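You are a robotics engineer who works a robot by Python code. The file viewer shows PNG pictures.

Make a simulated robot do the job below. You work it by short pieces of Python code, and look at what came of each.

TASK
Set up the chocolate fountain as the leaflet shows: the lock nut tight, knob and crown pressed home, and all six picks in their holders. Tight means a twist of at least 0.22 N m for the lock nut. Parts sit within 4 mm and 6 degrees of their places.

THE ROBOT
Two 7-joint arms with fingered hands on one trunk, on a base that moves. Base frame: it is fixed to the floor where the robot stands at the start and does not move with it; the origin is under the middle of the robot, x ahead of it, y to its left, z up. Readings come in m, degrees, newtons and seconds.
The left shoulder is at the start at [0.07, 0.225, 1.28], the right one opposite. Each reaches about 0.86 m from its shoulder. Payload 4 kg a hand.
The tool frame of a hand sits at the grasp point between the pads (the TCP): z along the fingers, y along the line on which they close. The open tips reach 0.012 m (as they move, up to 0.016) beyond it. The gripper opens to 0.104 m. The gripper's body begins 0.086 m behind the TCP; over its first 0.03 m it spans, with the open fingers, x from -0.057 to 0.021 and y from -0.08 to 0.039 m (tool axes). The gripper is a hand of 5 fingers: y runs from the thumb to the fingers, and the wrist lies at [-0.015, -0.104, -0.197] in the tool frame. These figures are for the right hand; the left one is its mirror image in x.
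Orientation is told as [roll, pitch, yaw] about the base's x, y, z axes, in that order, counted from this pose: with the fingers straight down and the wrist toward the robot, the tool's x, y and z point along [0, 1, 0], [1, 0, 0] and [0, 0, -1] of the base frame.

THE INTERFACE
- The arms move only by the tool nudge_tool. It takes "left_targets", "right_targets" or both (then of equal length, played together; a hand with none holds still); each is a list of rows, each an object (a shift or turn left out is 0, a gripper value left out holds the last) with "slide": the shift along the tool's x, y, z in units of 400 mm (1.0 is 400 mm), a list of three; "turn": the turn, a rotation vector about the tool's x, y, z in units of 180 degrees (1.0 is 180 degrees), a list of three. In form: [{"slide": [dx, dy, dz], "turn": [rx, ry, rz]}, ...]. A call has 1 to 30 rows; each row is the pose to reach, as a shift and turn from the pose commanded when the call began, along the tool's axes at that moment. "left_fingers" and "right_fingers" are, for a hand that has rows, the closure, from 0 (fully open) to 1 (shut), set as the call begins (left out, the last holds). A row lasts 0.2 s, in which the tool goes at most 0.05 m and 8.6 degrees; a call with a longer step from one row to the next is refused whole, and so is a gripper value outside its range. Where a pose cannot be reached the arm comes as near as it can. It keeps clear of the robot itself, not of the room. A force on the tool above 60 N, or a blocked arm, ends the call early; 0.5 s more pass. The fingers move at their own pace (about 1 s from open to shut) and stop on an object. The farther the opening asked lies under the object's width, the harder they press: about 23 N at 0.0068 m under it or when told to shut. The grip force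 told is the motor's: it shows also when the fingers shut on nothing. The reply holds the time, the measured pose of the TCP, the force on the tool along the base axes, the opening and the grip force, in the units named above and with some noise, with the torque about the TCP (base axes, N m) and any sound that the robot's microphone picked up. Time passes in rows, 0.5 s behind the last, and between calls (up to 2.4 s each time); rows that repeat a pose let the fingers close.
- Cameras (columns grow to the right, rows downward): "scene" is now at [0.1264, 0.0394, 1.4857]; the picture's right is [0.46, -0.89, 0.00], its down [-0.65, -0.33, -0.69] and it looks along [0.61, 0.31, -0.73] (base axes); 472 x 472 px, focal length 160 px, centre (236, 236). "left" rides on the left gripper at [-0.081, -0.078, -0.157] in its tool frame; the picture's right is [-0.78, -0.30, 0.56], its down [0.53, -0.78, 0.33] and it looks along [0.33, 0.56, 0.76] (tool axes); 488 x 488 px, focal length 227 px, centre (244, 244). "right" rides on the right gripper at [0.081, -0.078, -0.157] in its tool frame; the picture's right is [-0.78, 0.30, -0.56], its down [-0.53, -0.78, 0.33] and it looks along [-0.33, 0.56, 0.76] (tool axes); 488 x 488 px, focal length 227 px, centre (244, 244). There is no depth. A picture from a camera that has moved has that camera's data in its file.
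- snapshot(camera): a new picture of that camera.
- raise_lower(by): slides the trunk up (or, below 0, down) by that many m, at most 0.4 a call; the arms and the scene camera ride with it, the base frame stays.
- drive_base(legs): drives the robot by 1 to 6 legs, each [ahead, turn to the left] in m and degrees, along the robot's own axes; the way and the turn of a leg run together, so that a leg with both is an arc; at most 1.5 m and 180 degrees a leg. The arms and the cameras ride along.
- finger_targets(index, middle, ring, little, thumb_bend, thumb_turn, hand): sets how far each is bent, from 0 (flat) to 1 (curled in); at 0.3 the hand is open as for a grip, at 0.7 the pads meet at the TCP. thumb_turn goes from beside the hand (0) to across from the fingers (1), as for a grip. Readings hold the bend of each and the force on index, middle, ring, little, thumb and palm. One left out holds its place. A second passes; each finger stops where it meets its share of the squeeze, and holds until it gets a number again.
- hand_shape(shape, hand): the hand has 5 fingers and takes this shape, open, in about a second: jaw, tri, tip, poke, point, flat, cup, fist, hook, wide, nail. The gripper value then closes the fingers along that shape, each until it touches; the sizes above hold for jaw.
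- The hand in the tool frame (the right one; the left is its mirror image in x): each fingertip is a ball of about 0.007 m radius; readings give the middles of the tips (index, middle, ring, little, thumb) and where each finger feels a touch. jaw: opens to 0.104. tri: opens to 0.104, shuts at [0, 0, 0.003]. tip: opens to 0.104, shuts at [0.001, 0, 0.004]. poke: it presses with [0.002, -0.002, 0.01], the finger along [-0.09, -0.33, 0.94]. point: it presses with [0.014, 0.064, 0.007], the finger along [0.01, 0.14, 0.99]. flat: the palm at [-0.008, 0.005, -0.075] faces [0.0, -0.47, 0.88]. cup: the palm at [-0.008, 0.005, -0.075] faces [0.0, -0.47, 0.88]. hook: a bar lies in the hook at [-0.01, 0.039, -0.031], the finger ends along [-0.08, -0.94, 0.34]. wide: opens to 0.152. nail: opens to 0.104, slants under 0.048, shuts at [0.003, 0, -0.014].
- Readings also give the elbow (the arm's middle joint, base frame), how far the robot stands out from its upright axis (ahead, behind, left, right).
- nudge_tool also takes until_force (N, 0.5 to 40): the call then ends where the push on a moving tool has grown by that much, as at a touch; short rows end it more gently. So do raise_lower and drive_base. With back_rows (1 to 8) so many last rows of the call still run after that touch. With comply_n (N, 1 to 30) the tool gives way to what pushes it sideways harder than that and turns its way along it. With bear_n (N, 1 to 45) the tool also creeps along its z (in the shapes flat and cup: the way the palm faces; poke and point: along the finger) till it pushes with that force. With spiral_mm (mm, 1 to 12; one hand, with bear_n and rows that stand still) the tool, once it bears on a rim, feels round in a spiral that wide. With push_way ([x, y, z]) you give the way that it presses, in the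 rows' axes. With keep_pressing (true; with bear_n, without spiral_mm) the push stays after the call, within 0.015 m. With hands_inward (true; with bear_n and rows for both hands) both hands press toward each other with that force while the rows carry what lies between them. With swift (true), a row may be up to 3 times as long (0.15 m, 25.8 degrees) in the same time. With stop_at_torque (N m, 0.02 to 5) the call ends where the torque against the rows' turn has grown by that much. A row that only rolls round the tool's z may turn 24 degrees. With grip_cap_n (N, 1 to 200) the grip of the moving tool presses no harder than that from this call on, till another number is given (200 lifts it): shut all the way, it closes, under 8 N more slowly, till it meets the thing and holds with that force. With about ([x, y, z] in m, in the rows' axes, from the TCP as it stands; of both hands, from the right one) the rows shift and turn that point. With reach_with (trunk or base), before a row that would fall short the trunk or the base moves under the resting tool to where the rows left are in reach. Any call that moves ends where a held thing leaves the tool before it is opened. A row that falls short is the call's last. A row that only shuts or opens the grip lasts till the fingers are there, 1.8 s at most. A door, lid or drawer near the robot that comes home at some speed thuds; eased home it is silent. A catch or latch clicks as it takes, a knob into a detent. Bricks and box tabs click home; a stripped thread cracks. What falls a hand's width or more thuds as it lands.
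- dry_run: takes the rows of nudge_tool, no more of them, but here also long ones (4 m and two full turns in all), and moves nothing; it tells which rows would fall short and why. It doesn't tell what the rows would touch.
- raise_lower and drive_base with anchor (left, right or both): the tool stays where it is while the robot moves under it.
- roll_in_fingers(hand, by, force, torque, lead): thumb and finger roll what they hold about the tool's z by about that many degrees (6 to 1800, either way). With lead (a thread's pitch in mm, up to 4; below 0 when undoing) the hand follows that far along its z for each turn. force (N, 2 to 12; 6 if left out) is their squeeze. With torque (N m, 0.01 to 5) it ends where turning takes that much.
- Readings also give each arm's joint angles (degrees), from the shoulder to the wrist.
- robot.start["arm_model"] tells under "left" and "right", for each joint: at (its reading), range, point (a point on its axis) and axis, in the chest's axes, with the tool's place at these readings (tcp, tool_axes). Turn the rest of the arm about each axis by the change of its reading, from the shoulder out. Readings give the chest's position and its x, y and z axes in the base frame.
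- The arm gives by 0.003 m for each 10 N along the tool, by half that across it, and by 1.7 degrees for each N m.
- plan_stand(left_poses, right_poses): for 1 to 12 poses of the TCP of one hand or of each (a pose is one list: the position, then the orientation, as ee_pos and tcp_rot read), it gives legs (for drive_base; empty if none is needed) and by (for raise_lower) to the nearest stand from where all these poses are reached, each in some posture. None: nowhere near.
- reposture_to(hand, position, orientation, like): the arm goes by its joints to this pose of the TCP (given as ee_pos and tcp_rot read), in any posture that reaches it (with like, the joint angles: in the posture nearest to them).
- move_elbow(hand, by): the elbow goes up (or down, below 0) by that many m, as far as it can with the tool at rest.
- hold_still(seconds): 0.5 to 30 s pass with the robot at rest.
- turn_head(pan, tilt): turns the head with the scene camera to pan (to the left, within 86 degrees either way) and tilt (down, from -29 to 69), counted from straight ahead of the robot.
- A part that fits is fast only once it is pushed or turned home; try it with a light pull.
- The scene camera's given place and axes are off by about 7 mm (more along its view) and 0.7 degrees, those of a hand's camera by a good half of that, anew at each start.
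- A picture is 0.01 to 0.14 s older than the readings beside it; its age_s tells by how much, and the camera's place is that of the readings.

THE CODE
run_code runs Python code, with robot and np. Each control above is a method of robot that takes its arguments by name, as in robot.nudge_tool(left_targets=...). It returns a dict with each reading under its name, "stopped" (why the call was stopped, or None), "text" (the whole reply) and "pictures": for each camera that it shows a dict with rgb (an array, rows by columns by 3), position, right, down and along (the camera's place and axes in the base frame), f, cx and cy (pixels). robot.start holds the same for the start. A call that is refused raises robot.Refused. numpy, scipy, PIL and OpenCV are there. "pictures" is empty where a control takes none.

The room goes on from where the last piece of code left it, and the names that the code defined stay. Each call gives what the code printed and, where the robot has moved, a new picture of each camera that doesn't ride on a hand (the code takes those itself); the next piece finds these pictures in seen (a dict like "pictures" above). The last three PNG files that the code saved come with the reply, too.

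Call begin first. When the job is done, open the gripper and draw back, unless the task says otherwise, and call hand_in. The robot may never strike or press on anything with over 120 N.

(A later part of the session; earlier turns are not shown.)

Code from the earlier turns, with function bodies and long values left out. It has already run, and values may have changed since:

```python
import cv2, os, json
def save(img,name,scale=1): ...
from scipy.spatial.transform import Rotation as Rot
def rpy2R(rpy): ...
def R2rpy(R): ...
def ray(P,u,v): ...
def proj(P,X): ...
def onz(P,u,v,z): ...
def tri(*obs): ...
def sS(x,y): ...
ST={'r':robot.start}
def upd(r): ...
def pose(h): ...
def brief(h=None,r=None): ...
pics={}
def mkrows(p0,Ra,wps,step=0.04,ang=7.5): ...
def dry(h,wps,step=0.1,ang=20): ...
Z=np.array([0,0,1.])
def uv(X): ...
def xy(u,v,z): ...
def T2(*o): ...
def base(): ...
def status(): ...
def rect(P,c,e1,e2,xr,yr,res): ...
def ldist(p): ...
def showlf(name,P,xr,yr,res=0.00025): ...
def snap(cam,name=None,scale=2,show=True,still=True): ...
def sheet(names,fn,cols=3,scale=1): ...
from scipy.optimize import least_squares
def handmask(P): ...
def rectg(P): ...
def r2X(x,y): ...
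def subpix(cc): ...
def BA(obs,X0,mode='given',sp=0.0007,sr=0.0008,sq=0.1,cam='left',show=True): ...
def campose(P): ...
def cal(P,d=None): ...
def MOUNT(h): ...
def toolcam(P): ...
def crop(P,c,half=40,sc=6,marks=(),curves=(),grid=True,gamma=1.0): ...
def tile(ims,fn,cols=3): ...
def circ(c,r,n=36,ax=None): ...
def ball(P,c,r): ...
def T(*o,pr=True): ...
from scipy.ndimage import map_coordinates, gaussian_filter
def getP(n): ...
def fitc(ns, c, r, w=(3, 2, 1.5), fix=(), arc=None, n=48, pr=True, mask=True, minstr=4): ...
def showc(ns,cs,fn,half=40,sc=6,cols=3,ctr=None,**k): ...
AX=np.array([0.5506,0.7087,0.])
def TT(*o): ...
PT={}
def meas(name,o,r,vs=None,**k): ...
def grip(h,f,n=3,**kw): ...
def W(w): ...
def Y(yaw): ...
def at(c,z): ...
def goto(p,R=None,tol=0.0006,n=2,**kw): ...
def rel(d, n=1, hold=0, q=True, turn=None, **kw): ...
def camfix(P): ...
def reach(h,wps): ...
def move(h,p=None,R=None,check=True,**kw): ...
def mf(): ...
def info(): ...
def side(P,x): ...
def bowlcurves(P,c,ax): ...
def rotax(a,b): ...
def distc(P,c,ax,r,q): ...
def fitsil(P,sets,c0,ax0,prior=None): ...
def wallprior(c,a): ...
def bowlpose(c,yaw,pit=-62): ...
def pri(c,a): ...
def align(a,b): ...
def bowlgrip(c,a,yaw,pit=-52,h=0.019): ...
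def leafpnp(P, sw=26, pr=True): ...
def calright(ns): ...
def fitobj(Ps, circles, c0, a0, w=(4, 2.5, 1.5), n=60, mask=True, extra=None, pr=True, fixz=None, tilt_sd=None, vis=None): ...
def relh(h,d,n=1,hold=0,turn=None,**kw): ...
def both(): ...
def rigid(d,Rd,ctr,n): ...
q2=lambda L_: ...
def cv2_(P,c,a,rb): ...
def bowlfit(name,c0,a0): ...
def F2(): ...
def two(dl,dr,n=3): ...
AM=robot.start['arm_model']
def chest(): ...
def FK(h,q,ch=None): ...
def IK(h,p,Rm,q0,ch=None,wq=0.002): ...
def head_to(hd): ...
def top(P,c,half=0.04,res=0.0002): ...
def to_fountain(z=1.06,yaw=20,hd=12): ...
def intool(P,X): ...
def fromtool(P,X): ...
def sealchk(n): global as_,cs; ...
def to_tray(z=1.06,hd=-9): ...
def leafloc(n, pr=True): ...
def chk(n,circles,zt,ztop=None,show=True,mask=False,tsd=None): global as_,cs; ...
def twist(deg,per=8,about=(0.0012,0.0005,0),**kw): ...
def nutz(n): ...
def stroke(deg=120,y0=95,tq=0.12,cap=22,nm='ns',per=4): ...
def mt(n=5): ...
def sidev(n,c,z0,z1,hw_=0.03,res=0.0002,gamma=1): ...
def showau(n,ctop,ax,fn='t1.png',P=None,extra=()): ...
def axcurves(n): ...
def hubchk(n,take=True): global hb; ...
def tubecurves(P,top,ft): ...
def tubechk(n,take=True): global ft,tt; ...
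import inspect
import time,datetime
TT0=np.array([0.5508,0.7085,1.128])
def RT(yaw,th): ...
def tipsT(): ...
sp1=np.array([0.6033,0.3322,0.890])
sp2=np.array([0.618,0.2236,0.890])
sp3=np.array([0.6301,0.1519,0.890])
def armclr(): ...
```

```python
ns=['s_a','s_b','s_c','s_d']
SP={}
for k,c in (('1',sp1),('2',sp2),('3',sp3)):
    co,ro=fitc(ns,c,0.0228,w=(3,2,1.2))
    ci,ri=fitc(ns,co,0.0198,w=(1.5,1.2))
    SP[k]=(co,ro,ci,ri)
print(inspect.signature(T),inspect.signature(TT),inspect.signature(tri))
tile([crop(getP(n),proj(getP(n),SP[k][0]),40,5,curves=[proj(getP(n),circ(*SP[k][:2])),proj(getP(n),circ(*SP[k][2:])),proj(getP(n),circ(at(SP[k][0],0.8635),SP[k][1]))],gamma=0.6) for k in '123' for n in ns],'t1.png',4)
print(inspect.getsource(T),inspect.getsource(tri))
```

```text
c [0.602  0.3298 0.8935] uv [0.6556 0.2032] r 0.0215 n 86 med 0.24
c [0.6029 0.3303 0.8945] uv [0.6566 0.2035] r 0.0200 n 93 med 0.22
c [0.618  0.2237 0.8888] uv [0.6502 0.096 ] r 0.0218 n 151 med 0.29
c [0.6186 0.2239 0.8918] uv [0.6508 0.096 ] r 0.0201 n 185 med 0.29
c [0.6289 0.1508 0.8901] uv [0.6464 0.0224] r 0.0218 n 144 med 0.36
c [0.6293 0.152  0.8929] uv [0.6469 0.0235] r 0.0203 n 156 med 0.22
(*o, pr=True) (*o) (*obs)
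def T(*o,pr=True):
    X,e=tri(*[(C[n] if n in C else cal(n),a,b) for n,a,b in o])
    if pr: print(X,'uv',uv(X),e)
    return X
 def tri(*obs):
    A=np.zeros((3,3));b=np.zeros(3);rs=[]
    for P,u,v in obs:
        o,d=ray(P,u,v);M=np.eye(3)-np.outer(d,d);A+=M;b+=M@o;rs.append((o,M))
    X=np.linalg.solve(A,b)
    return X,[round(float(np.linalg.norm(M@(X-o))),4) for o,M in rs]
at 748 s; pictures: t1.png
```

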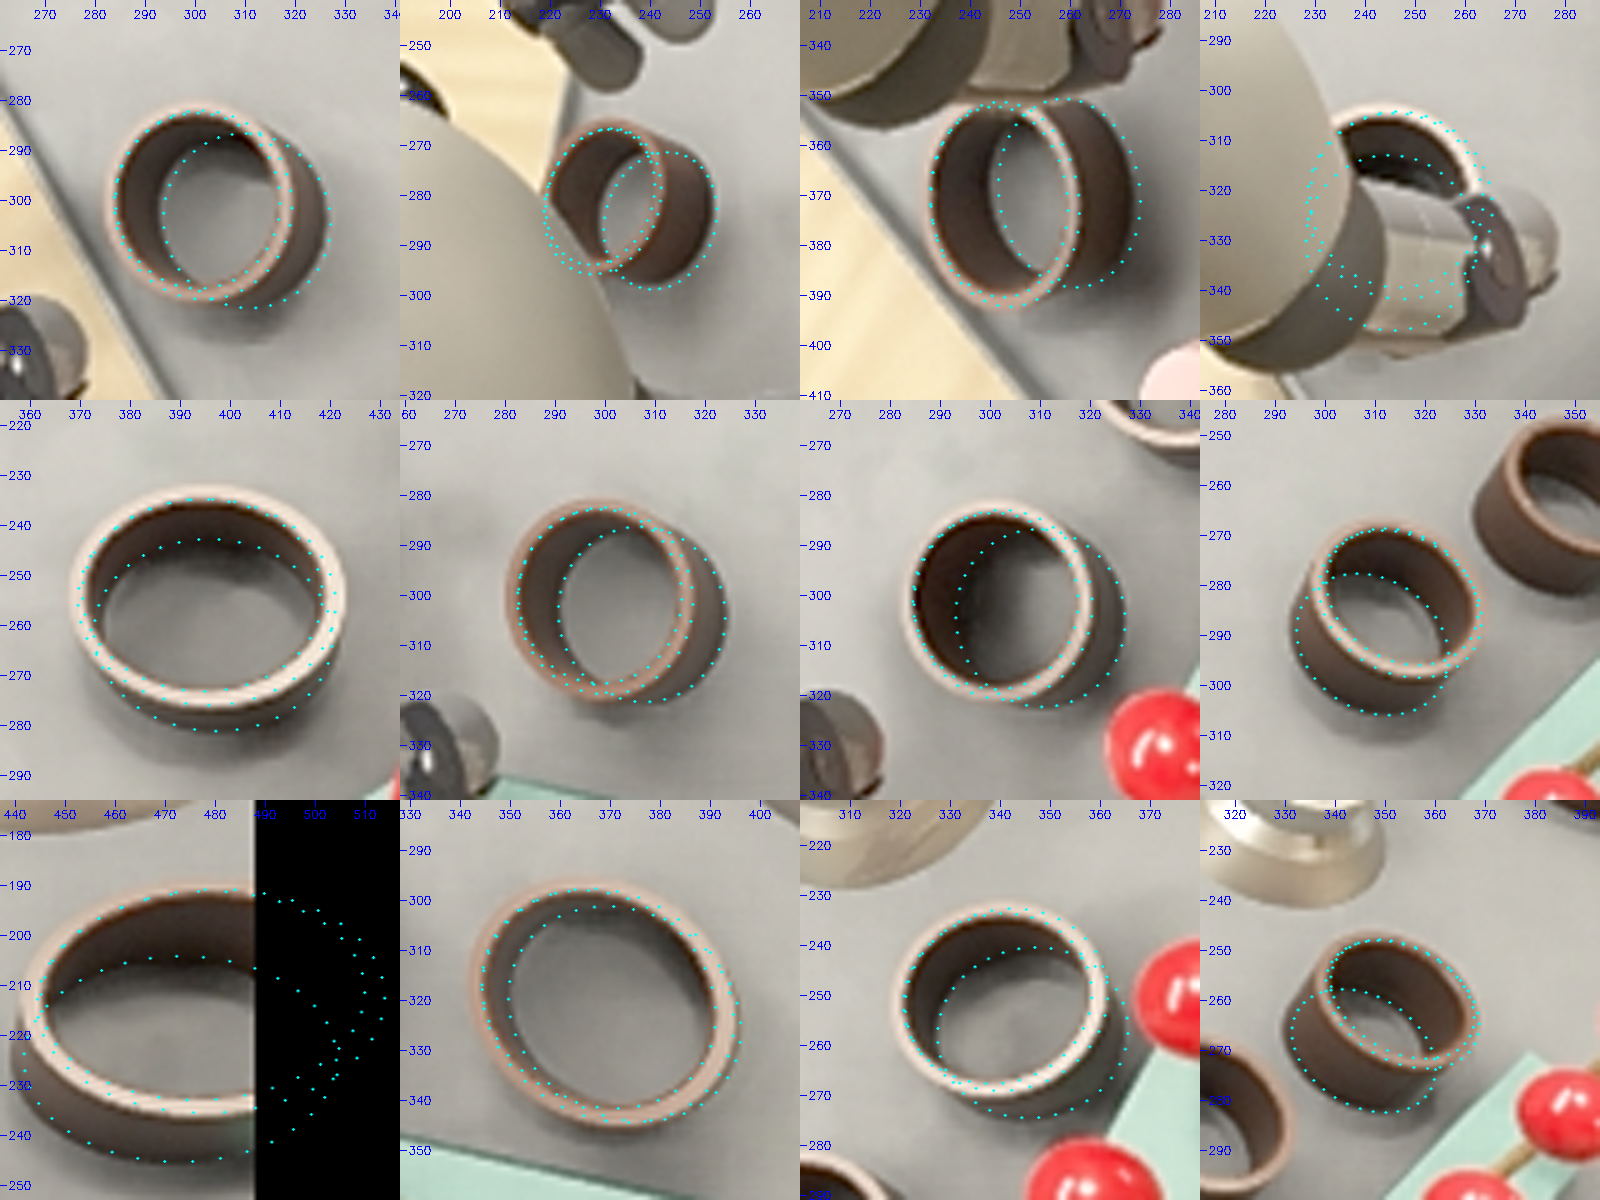

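```python
def fitring(Ps,ri,ro,c0,a0=(0,0,1),w=(0.003,0.0015,0.001),n=72,mask=True,fixz=None,tilt_sd=0.05,pr=True,vis=None,fitr=False):
    a0=np.array(a0,float)/np.linalg.norm(a0);e1=np.cross(a0,[0.3,0.9,0.1]);e1/=np.linalg.norm(e1);e2=np.cross(a0,e1)
    t=np.linspace(0,2*np.pi,n,endpoint=False);Ps=[getP(P) for P in Ps]
    def un(x):
        Rm=Rot.from_rotvec(x[3]*e1+x[4]*e2).as_matrix();return x[:3],Rm@a0,Rm@e1,Rm@e2
    def pts(x,r,dt=0):
        c,a,b1,b2=un(x);r=np.asarray(r)[...,None]
        return c+r*(np.cos(t+dt)[:,None]*b1+np.sin(t+dt)[:,None]*b2)
    x=np.r_[c0,0,0,0].astype(float);rm=(ri+ro)/2
    for ww in w:
        data=[]
        for P in Ps:
            im=P['rgb'].astype(float)**0.8;hm=handmask(P)
            S=np.arange(-ww,ww+1e-9,0.0001)
            def I(r):
                o=0
                for dt in (-0.03,0,0.03):
                    X=np.stack([pts(x,np.full(n,r+x[5]+s),dt) for s in S],1);q=proj(P,X.reshape(-1,3)).reshape(n,len(S),2)
                    o=o+np.stack([map_coordinates(im[...,k],[q[...,1]-.5,q[...,0]-.5],order=1,mode='nearest') for k in range(3)],-1)/3
                return o
            d=0.0006
            g=np.sqrt(np.linalg.norm(I(ri+d)-I(ri-d),axis=-1))+np.sqrt(np.linalg.norm(I(ro+d)-I(ro-d),axis=-1))
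            k=g.argmax(1);X=pts(x,rm+x[5]+S[k]);e=proj(P,X)
            tg=proj(P,pts(x,rm+x[5]+S[k],0.01))-e;tg/=np.linalg.norm(tg,axis=1)[:,None];nn=np.c_[tg[:,1],-tg[:,0]]
            ok=(k>0)&(k<len(S)-1)&(g.max(1)>3.5)&(e>3).all(1)&(e<484).all(1)
            if mask: ok&=hm[np.clip(e[:,1],0,487).astype(int),np.clip(e[:,0],0,487).astype(int)]==0
            if vis: ok&=vis(X,e)
            data.append((P,ok,e,nn))
        def f(x):
            o=np.concatenate([((proj(P,pts(x,np.full(n,rm+x[5])))-e)*nn).sum(1)[ok] for P,ok,e,nn in data])/0.3
            o=[np.sign(o)*np.sqrt(np.log1p(o*o)),x[3:5]/np.radians(tilt_sd),[x[5]/(0.01 if fitr else 1e-6)]]
            if fixz is not None: o.append([((x[:3]-fixz[0])@a0)/fixz[1]])
            return np.concatenate(o)
        s_=least_squares(f,x,x_scale=[1e-3]*3+[0.01]*2+[1e-3]);x=s_.x
    c,a,_,_=un(x)
    if pr: print('c',c,'a',a,'rm %.4f'%(rm+x[5]),'n',len(s_.fun),'med %.2f'%(0.3*np.median(abs(s_.fun))))
    return c,a
for k in '123':
    c,a=fitring(ns,0.020,0.023,SP[k][2],fitr=True);SP[k]=(c,0.023,c,0.020)
tile([crop(getP(n),proj(getP(n),SP[k][0]),30,7,curves=[proj(getP(n),circ(*SP[k][:2])),proj(getP(n),circ(*SP[k][2:])),proj(getP(n),circ(at(SP[k][0],0.8635),SP[k][1]))],gamma=0.6) for k in '12' for n in ns],'t1.png',4)
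p0=T(('s_a',565/1.8,684/1.8),('s_c',476/1.8,(1703-878)/1.8),('s_d',(1405-878)/1.8,(1575-878)/1.8))
p1=T(('s_a',637/1.8,641/1.8),('s_c',518/1.8,(1627-878)/1.8),('s_d',(1461-878)/1.8,(1514-878)/1.8))
p0,r0=fitc(['s_a','s_c','s_d'],p0,0.012,w=(3,2,1.2));p1,r1=fitc(['s_a','s_c','s_d'],p1,0.012,w=(3,2,1.2))
```

```text
c [0.6029 0.3304 0.8944] a [-0.0001 -0.0001  1.    ] rm 0.0214 n 140 med 0.13
c [0.6181 0.2236 0.893 ] a [-0.     -0.0001  1.    ] rm 0.0216 n 241 med 0.11
c [0.6293 0.152  0.8927] a [-0. -0.  1.] rm 0.0217 n 222 med 0.14
[0.5264 0.3236 0.9396] uv [0.5803 0.2122 0.9396] [0.001, 0.0007, 0.0005]
[0.5382 0.2852 0.941 ] uv [0.5842 0.1722 0.941 ] [0.0008, 0.0003, 0.0005]
c [0.5265 0.3238 0.9445] uv [0.5805 0.2123] r 0.0113 n 134 med 0.20
c [0.5384 0.2856 0.9446] uv [0.5846 0.1725] r 0.0114 n 124 med 0.19
at 748 s; pictures: t1.png
```

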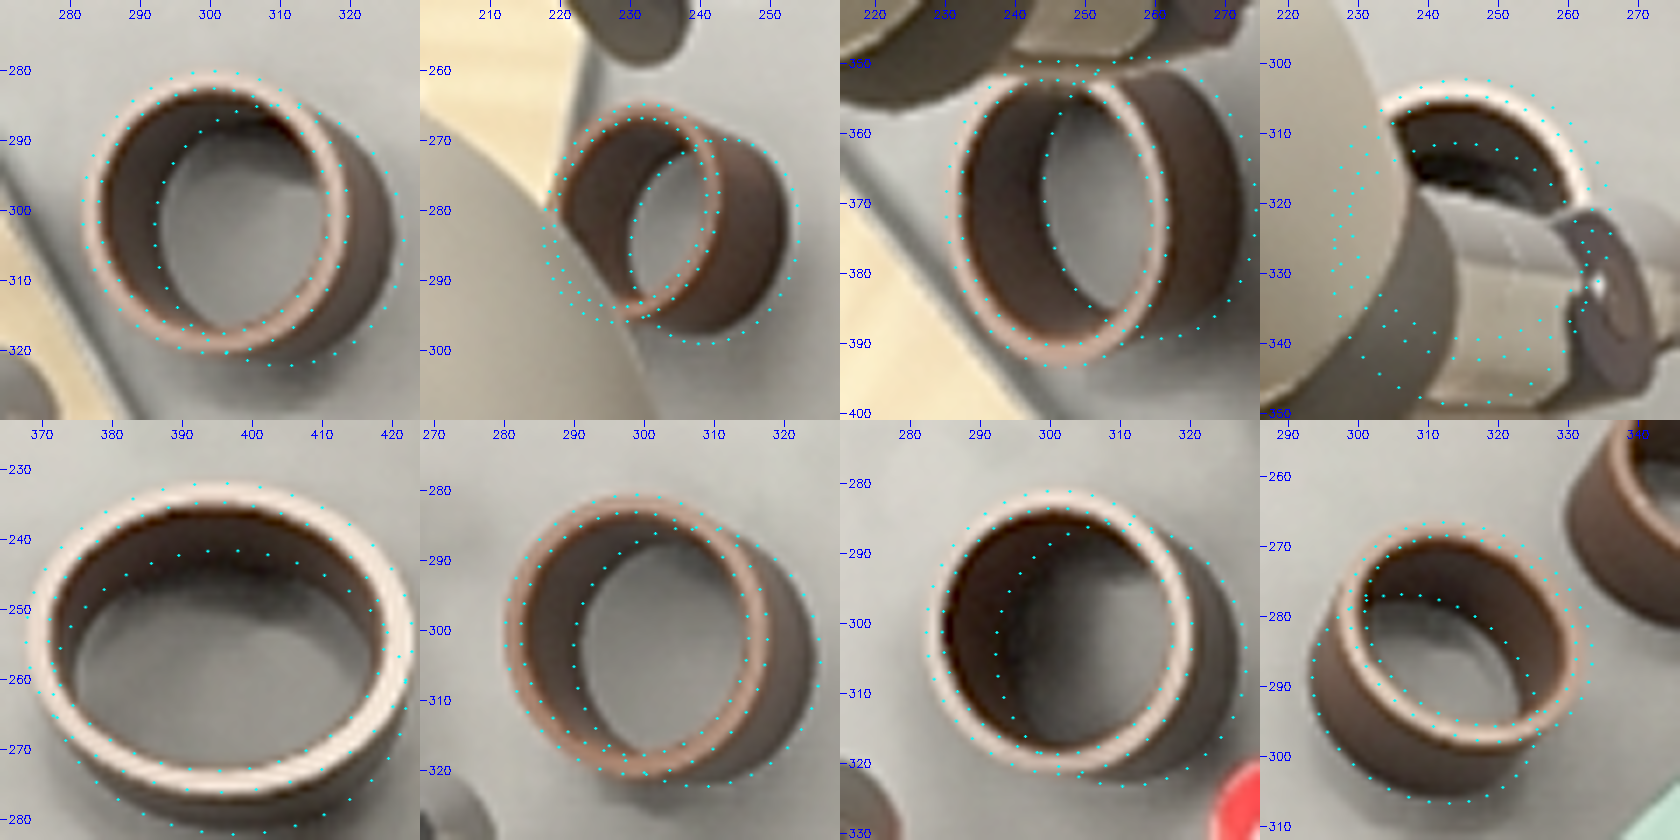

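```python
CT=np.array([0.001,0.0005,0.0035])
s1=at(SP['1'][0],0.8935)
Rg=RT(-10,40);pg=at(s1,0.881)-Rg@CT
goto(pg+[0,0,0.04],Rg);print(armclr())
snap('left','s_e',show=False)
c,a=fitring(['s_e'],0.020,0.023,s1,fixz=(s1,0.0005))
r=move('left',pg+[0,0,0.008],Rg,step=0.005,until_force=3)
snap('left','s_f');brief('left')
c,a=fitring(['s_f'],0.020,0.023,s1,fixz=(s1,0.0005))
showc(['s_e','s_f'],[(c,0.023),(c,0.020)],'t1.png',half=60,sc=6,cols=2)
```

```text
0.19258183749450533
c [0.6017 0.3302 0.8935] a [ 0. -0.  1.] rm 0.0215 n 6 med 0.00
left t 752.4 p [0.6006, 0.3296, 0.8906] rot [-40.2, -0.1, -10.0] F [0.6, -0.3, -0.6] T [0.02, 0.0, 0.0] w 0.0614 g 0.0 ff [0.0, 0.1, 0.0, 0.1, 0.1, 0.1] stop None
left t 752.9 p [0.6008, 0.3298, 0.8906] rot [-40.1, 0.0, -10.1] F [0.0, 0.8, 0.4] T [0.03, -0.01, -0.01] w 0.0614 g 0.0 ff [0.0, 0.1, 0.0, 0.0, 0.0, 0.0] stop None
c [0.6025 0.3325 0.8935] a [ 0. -0.  1.] rm 0.0215 n 14 med 0.02
at 753 s; pictures: scene, s_f.png, t1.png
```

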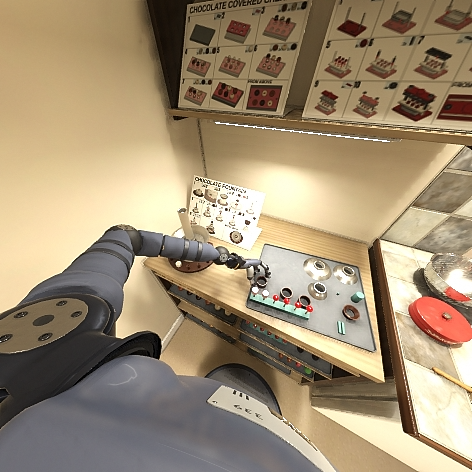

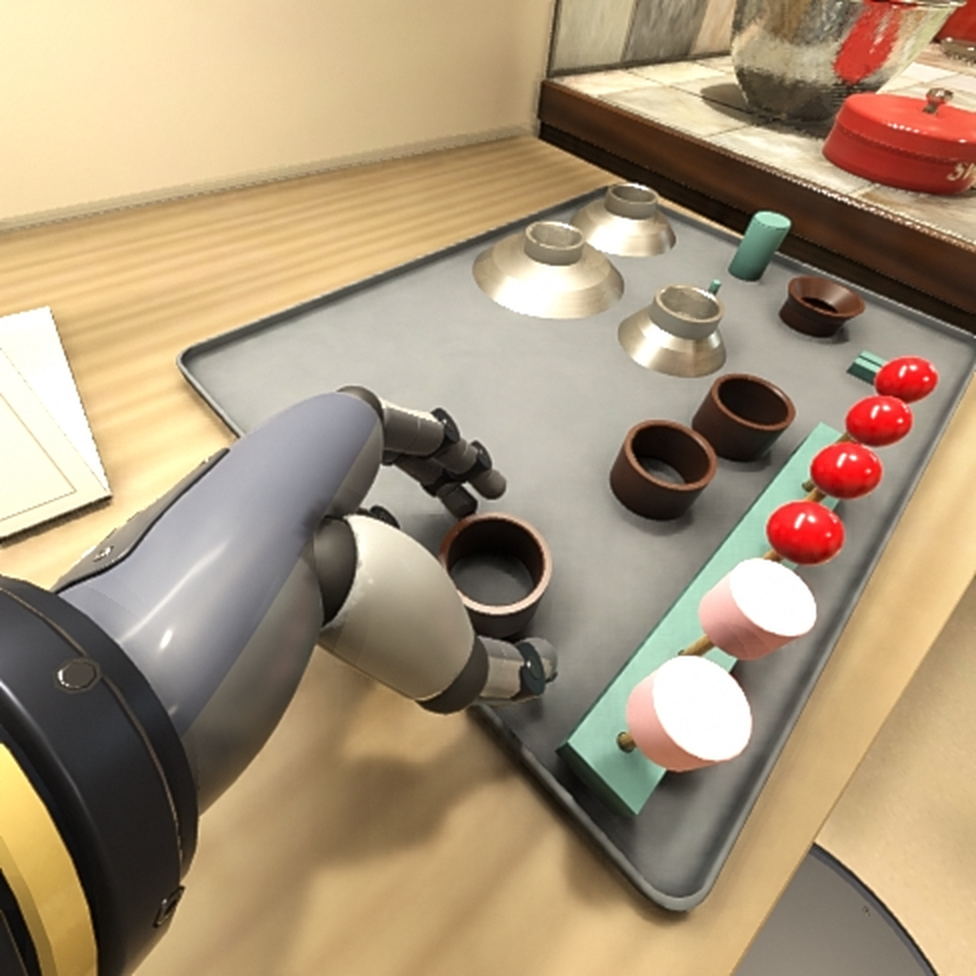

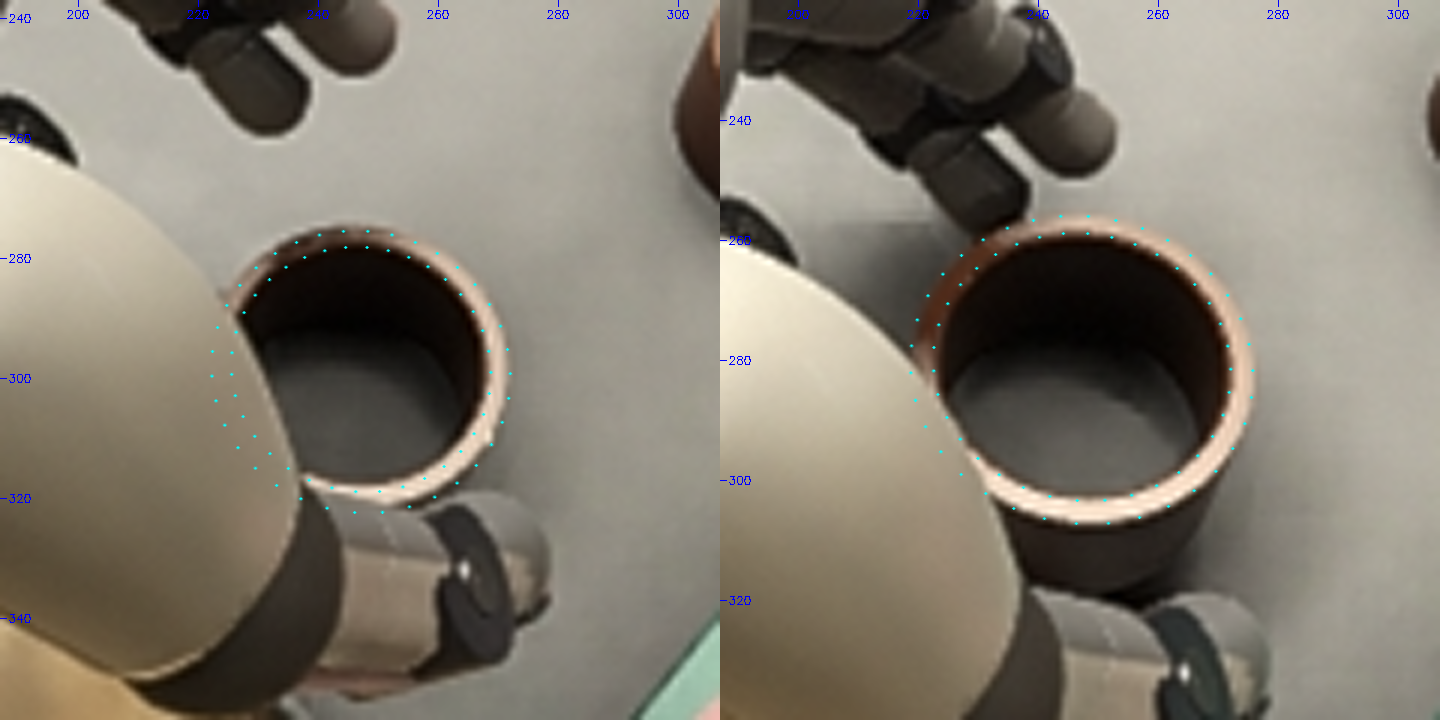

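```python
def thumbvis(X,e):
    # leave out what the thumb covers
    poly=np.array([[150,240],[190,256],[212,270],[228,289],[240,316],[262,317],[280,320],[282,350],[150,400]],np.float32)
    return np.array([cv2.pointPolygonTest(poly,(float(a),float(b)),False)<0 for a,b in e])
c,a=fitring(['s_f'],0.020,0.023,c,fixz=(s1,0.0005),mask=False,vis=thumbvis)
Xt=intool('s_f',c);print('in tool',Xt,'horizontal miss',Rg@(Xt-CT))
d=Rg@(Xt-CT);p=pose('left')[0]
tgt=np.r_[p[:2]+d[:2],pg[2]]
move('left',tgt+[0,0,0.003],Rg,step=0.003,until_force=3);goto(tgt,Rg);brief('left')
grip('left',W(0.036),6,grip_cap_n=8);brief('left');print(ST['r']['left_fingertips'])
snap('left','s_g',show=False)
c,a=fitring(['s_g'],0.020,0.023,c,fixz=(s1,0.0005),mask=False,vis=thumbvis,tilt_sd=3)
showc(['s_g'],[(c,0.023),(c,0.020)],'t1.png',half=60,sc=6,cols=1)
```

```text
c [0.6028 0.332  0.8927] a [-0.  0.  1.] rm 0.0215 n 65 med 0.09
in tool [-0.0002  0.0013 -0.0029] horizontal miss [0.0014 0.003  0.0057]
left t 753.6 p [0.6014, 0.335, 0.8877] rot [-40.1, 0.0, -10.1] F [-0.4, -0.3, 0.0] T [0.05, -0.01, 0.01] w 0.0614 g 0.0 ff [0.0, 0.1, 0.0, 0.0, 0.1, 0.0] stop None
left t 755.4 p [0.601, 0.3331, 0.886] rot [-39.8, 0.4, -9.6] F [0.1, 0.7, -0.3] T [-0.03, -0.01, 0.0] w 0.0614 g 0.1 ff [0.0, 0.1, 0.0, 0.0, 0.0, 0.0] stop None
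left t 757.2 p [0.601, 0.3333, 0.8859] rot [-39.7, 0.4, -9.6] F [0.5, -0.1, 0.4] T [0.03, -0.02, -0.02] w 0.0413 g 8.1 ff [2.9, 4.5, 0.1, 0.0, 7.0, 0.1] stop None
[[-0.0078, 0.028, 0.0043], [0.0095, 0.0277, 0.004], [0.0254, -0.0062, -0.0637], [0.0352, -0.0072, -0.0692], [-0.0004, -0.0274, 0.0031]]
c [0.602  0.3332 0.8928] a [0.0342 0.0296 0.999 ] rm 0.0215 n 69 med 0.12
at 758 s; pictures: scene, t1.png
```

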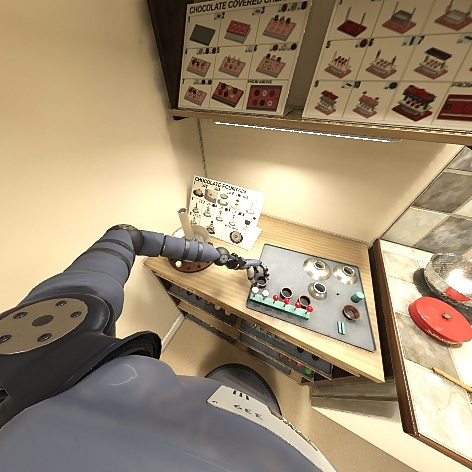

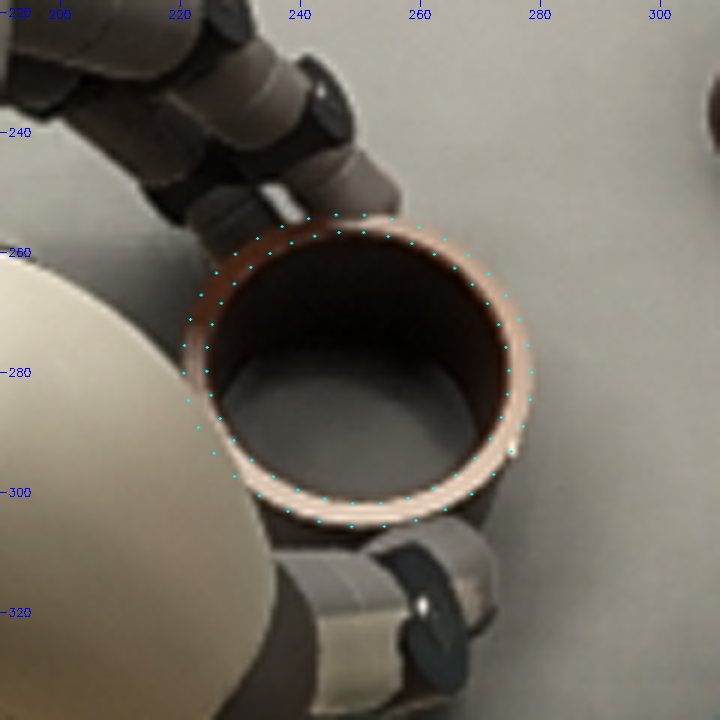

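```python
up_t=pics['s_g']['tR'].T@Z
rel([0,0,0.08],10,1,q=False)
snap('left','s_h',show=False)
Pt=toolcam(pics['s_h']);Pg=toolcam(pics['s_g'])
c0=intool('s_g',c)
for P in (Pg,Pt):
    ct,at_=fitring([P],0.020,0.023,c0,up_t,fixz=(c0,0.0005),mask=False,vis=thumbvis,tilt_sd=3)
    cb,_=fitobj([P],[(0.0203,0,'far')],ct-up_t*0.029,up_t,w=(4,2.5,1.5),mask=False,tilt_sd=0.1,vis=thumbvis)
    print(np.cross((ct-cb)/np.linalg.norm(ct-cb),up_t),np.linalg.norm(ct-cb))
tile([crop(P,(250,280),45,9,curves=[proj(P,circ(ct,0.023,36,up_t)),proj(P,circ(ct-up_t*0.029,0.0203,36,up_t))],gamma=0.6) for P in (Pg,Pt)],'t1.png',2)
print(up_t)
for yaw in (0,20,40,60):
    print(yaw,reach('left',[(xy(0.68,0.3,1.19),RT(10,40)),(at(AX,1.19),RT(yaw,40)),(at(AX,0.99),RT(yaw,40))]))
    for z in (1.17,0.99):
        q,e=IK('left',at(AX,z),RT(yaw,40),ST['r']['left_joint angles']);pts=FK('left',q)[2];print('   ',q.round(),round(e,2),uv(pts[3]),uv(pts[5]))
```

```text
left t 760.0 p [0.6015, 0.3328, 0.9641] rot [-39.8, 0.4, -9.6] F [0.5, -0.7, -0.3] T [0.02, -0.03, -0.05] w 0.0417 g 8.4 ff [2.6, 4.3, 0.1, 0.0, 6.7, 0.1] stop None
c [-0.0036  0.0005 -0.0052] a [-0.6102  0.0172 -0.792 ] rm 0.0215 n 69 med 0.12
c [ 0.0043 -0.0167 -0.0113] a [-0.6388 -0.007  -0.7694] n 17 med 0.30
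[-0.6629 -0.5023  0.5549] 0.01989723017598258
c [-0.0036  0.0003 -0.0057] a [-0.6015  0.0003 -0.7989] rm 0.0215 n 70 med 0.11
c [0.015  0.0024 0.0203] a [-0.6387 -0.007  -0.7694] n 32 med 0.14
[ 0.0444  0.0721 -0.0375] 0.03205771079399622
[-0.6388 -0.007  -0.7694]
0 (True, 'every row is in reach')
    [ 87.  81. -87.  71. 139. -68. -18.] 0.0 [0.3049 0.6646 1.3125] [0.606  0.741  1.3114]
    [ 56.  72. -79.  60. 151. -58. -41.] 0.0 [0.3344 0.6504 1.2519] [0.606  0.741  1.1314]
20 (True, 'every row is in reach')
    [ 92.  91. -92.  89. 127. -49.   5.] 0.0 [0.2484 0.6718 1.315 ] [0.5571 0.706  1.3114]
    [ 58.  82. -87.  79. 156. -31. -30.] 0.0 [0.2881 0.6661 1.2817] [0.557  0.706  1.1314]
40 (True, 'every row is in reach')
    [ 89.  97. -90. 104.  97. -37.  45.] 0.0 [0.2128 0.6713 1.3155] [0.5231 0.6564 1.3114]
    [  70.   87. -103.   94.  120.   -6.   18.] 0.0 [0.2622 0.6706 1.2995] [0.523  0.6564 1.1314]
60 (True, 'every row is in reach')
    [ 92.  98. -92. 116.  61. -44.  92.] 0.0 [0.2061 0.6707 1.3139] [0.5081 0.5981 1.3115]
    [  69.   88. -103.  106.   10.  -24.  140.] 0.0 [0.2578 0.6709 1.3004] [0.5081 0.5981 1.1315]
at 761 s; pictures: scene, t1.png
```

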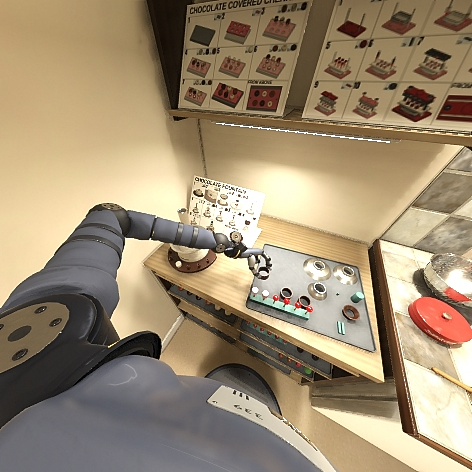

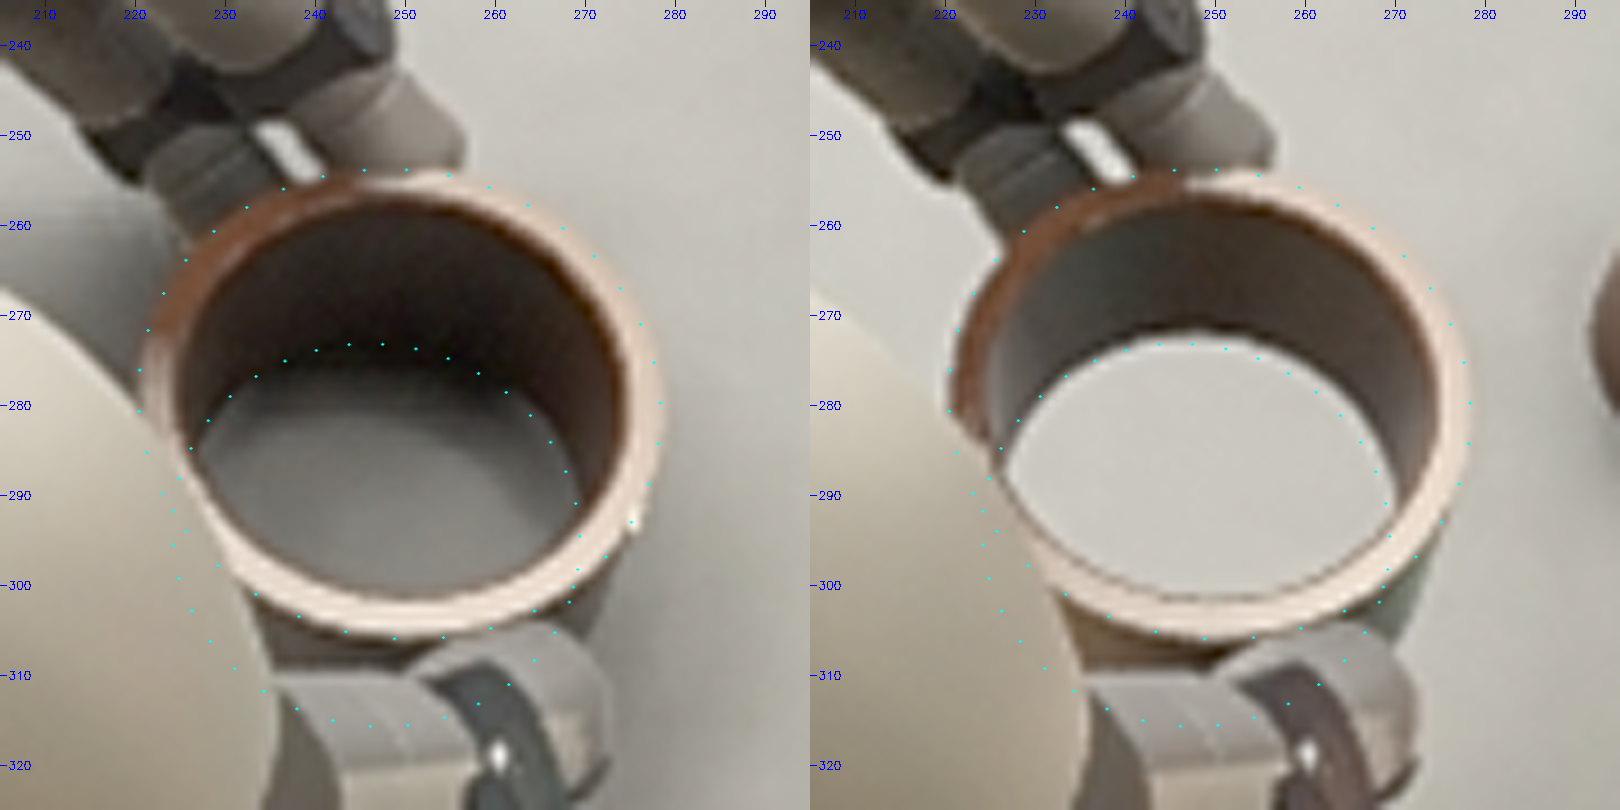

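```python
SPC=[(0.020,0),(0.023,0),(0.0203,-0.0285,'far')]
ct,at_=fitobj([Pt],SPC,ct,at_,w=(1.5,1.2),mask=False,vis=thumbvis,tilt_sd=5)
print('theta',np.degrees(np.arctan2(-at_[0],-at_[2])),'side',np.degrees(at_[1]))
def Rfor(yaw,a_t):
    # tool orientation that makes the tool-frame axis a_t vertical
    th=np.degrees(np.arctan2(-a_t[0],-a_t[2]));R0=RT(yaw,th);a=R0@a_t;v=np.cross(a,Z)
    return Rot.from_rotvec(v).as_matrix()@R0
move('left',xy(0.68,0.22,1.19),RT(5,40),q=True,step=0.025);print(armclr())
Rf=Rfor(28,at_)
goto(at(TT0,1.128+0.029+0.02)-Rf@ct,Rf,step=0.025);status()
snap('left','s_i');leafloc('s_i')
```

```text
c [-0.0034  0.0007 -0.0051] a [-0.61   -0.0056 -0.7924] n 134 med 0.21
theta 37.592647467117565 side -0.32018854732973756
0.26267471599927045
base uv [0.1683 0.1187] head 12.0 chest z 1.3175 stop None
  left uv [0.6803 0.584  1.1711] rot [-37.3, 0.4, 27.8] elbow [0.2318 0.6737 1.3194] q [89.6, 93.2, -89.1, 96.0, 112.9, -44.4, 21.7]
  right uv [ 0.4482 -0.3331  1.2384] rot [-0.4, -0.2, -0.6] elbow [ 0.0332 -0.351   1.4071] q [69.5, 136.3, -52.9, 137.9, 102.2, -58.9, 23.4]
leaf 24 [0.38 0.04 0.25]
at 768 s; pictures: scene, s_i.png
```

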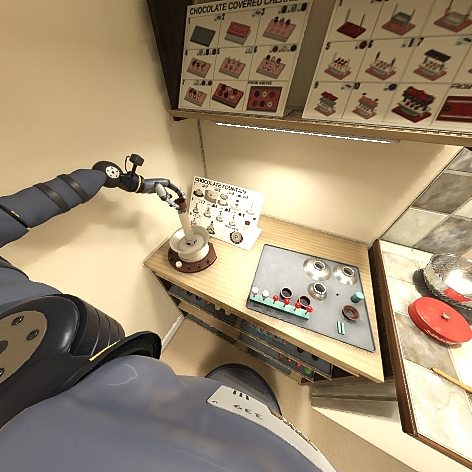

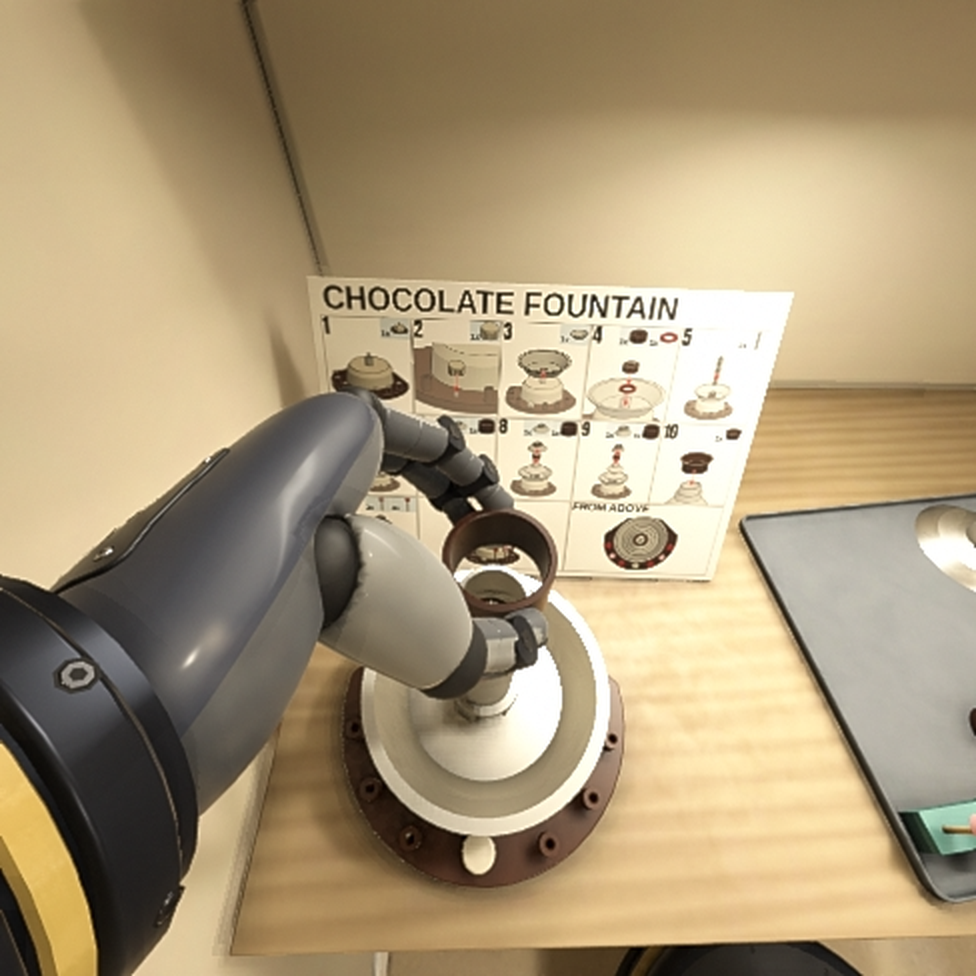

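```python
def ringchk(n,ri=0.020,ro=0.023,h=0.029,refit=True,half=45):
    global ct,at_
    snap('left',n,show=False);leafloc(n,pr=False);P=getP(n);Pt=toolcam(pics[n])
    if refit: ct,_=fitring([Pt],ri,ro,ct,at_,w=(0.002,0.001),fixz=(ct,0.0001),mask=False,vis=thumbvis,pr=False)
    Xt=fromtool(n,ct);Xb=fromtool(n,ct-h*at_)
    print('top in tool',ct,'top-tube',((Xt-TT0)*1000).round(1),'bottom-tube',((Xb-TT0)*1000).round(1),'zbot %.4f'%Xb[2])
    im=crop(P,(250,282),half,9,curves=[proj(Pt,circ(ct,ro,36,at_)),proj(Pt,circ(ct-at_*h,ri+0.0003,24,at_)),proj(P,circ(TT0,0.016,48))],gamma=0.6)
    return Xt,Xb,im
Xt,Xb,im0=ringchk('s_j')
rel(np.r_[(TT0-Xb)[:2],1.132-Xb[2]],4,1)
Xt,Xb,im=ringchk('s_k');tile([im0,im],'t1.png',2)
```

```text
top in tool [-0.0039  0.0007 -0.0049] top-tube [ 0.7 -0.9 49.3] bottom-tube [ 0.5 -0.8 20.3] zbot 1.1483
top in tool [-0.0033  0.0006 -0.0052] top-tube [-2.   0.  33.4] bottom-tube [-2.1  0.1  4.4] zbot 1.1324
at 770 s; pictures: scene, t1.png
```

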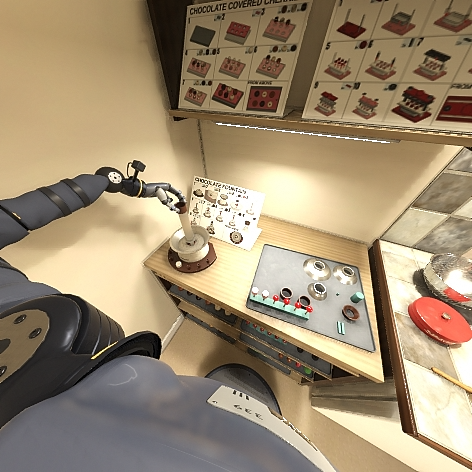

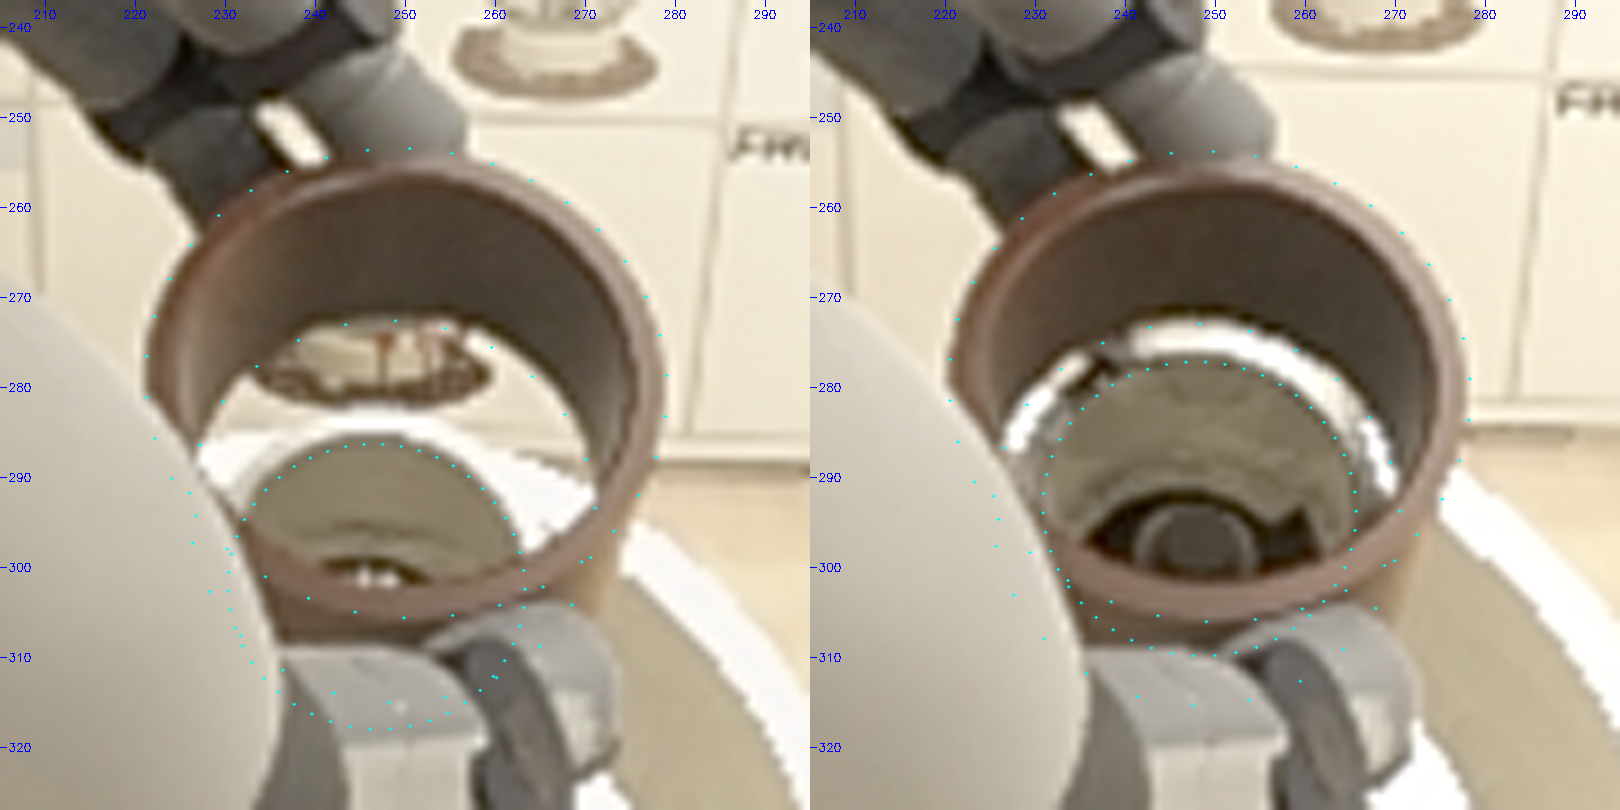

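```python
rel([0.0022,0,-0.001],2,1)
Xt,Xb,im0=ringchk('s_k')
f0=mf();print(f0)
d=(TT0-Xb)[:2]+[0.0003,0]
rel(np.r_[d*0.7,-0.002],2,1)
Xt,Xb,im1=ringchk('s_k');print(mf())
if np.linalg.norm((TT0-Xb)[:2])<0.0013:
    for i in range(4):
        rel([0,0,-0.002],1,1);f=mf();print(pose('left')[0],f)
        if f[2]-f0[2]>1.5: break
Xt,Xb,im=ringchk('s_k');tile([im1,im],'t1.png',2)
```

```text
top in tool [-0.0033  0.0005 -0.0051] top-tube [ 0.   0.9 32.4] bottom-tube [-0.   1.   3.4] zbot 1.1314
[ 0.16 -0.32 -0.66]
top in tool [-0.0032  0.0006 -0.0051] top-tube [ 1.7 -0.8 30.2] bottom-tube [ 1.6 -0.7  1.2] zbot 1.1292
[-0.17 -0.06 -0.3 ]
top in tool [-0.0032  0.0006 -0.005 ] top-tube [ 1.7 -0.7 30.1] bottom-tube [ 1.6 -0.6  1.1] zbot 1.1291
at 774 s; pictures: scene, t1.png
```

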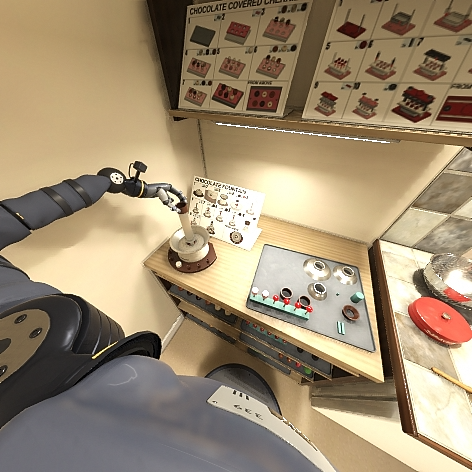

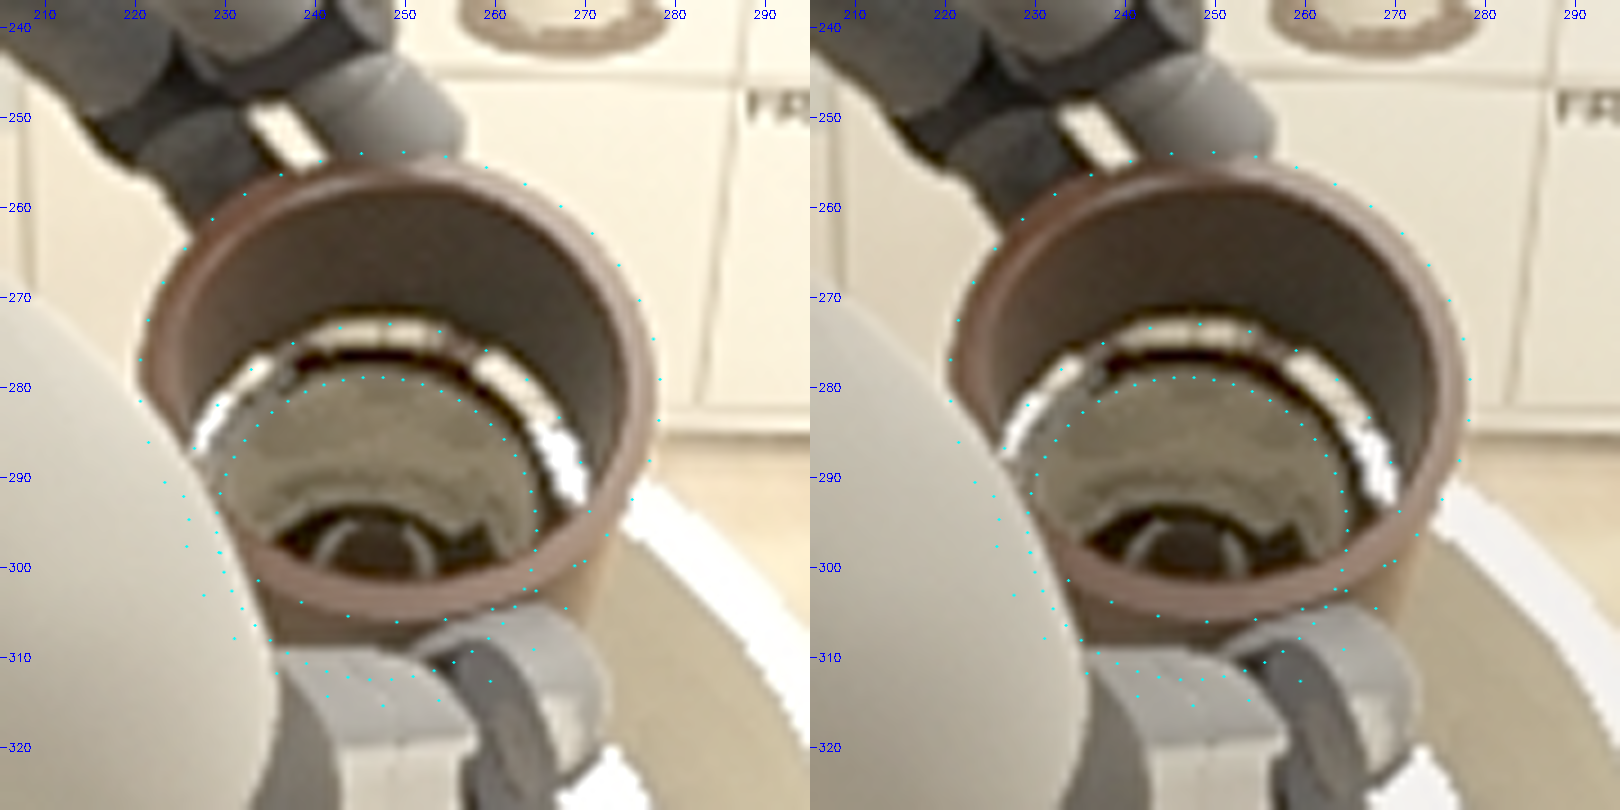

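```python
rel([-0.0004,0.0003,-0.0015],1,1);print(pose('left')[0],mf())
for i in range(6):
    rel([0,0,-0.002],1,1);f=mf();print(pose('left')[0],f)
    if f[2]-f0[2]>1.5: break
Xt,Xb,im=ringchk('s_k');save(im,'t1.png')
```

```text
[0.551  0.7065 1.151 ] [ 0.51  0.31 -0.08]
[0.5504 0.7085 1.1491] [-0.19  0.14  0.01]
[0.5512 0.7073 1.1464] [ 0.35 -0.26 -0.54]
[0.5507 0.7076 1.1437] [-0.24  0.13 -0.71]
[0.5511 0.7081 1.1436] [-0.16 -0.14 -0.46]
[0.5514 0.7077 1.1414] [-0.04 -0.36 -0.6 ]
[0.5515 0.7077 1.1389] [-0.09  0.05 -0.37]
top in tool [-0.0034  0.0004 -0.0049] top-tube [ 0.9 -2.  16.8] bottom-tube [  0.8  -1.9 -12.2] zbot 1.1158
at 783 s; pictures: scene, t1.png
```

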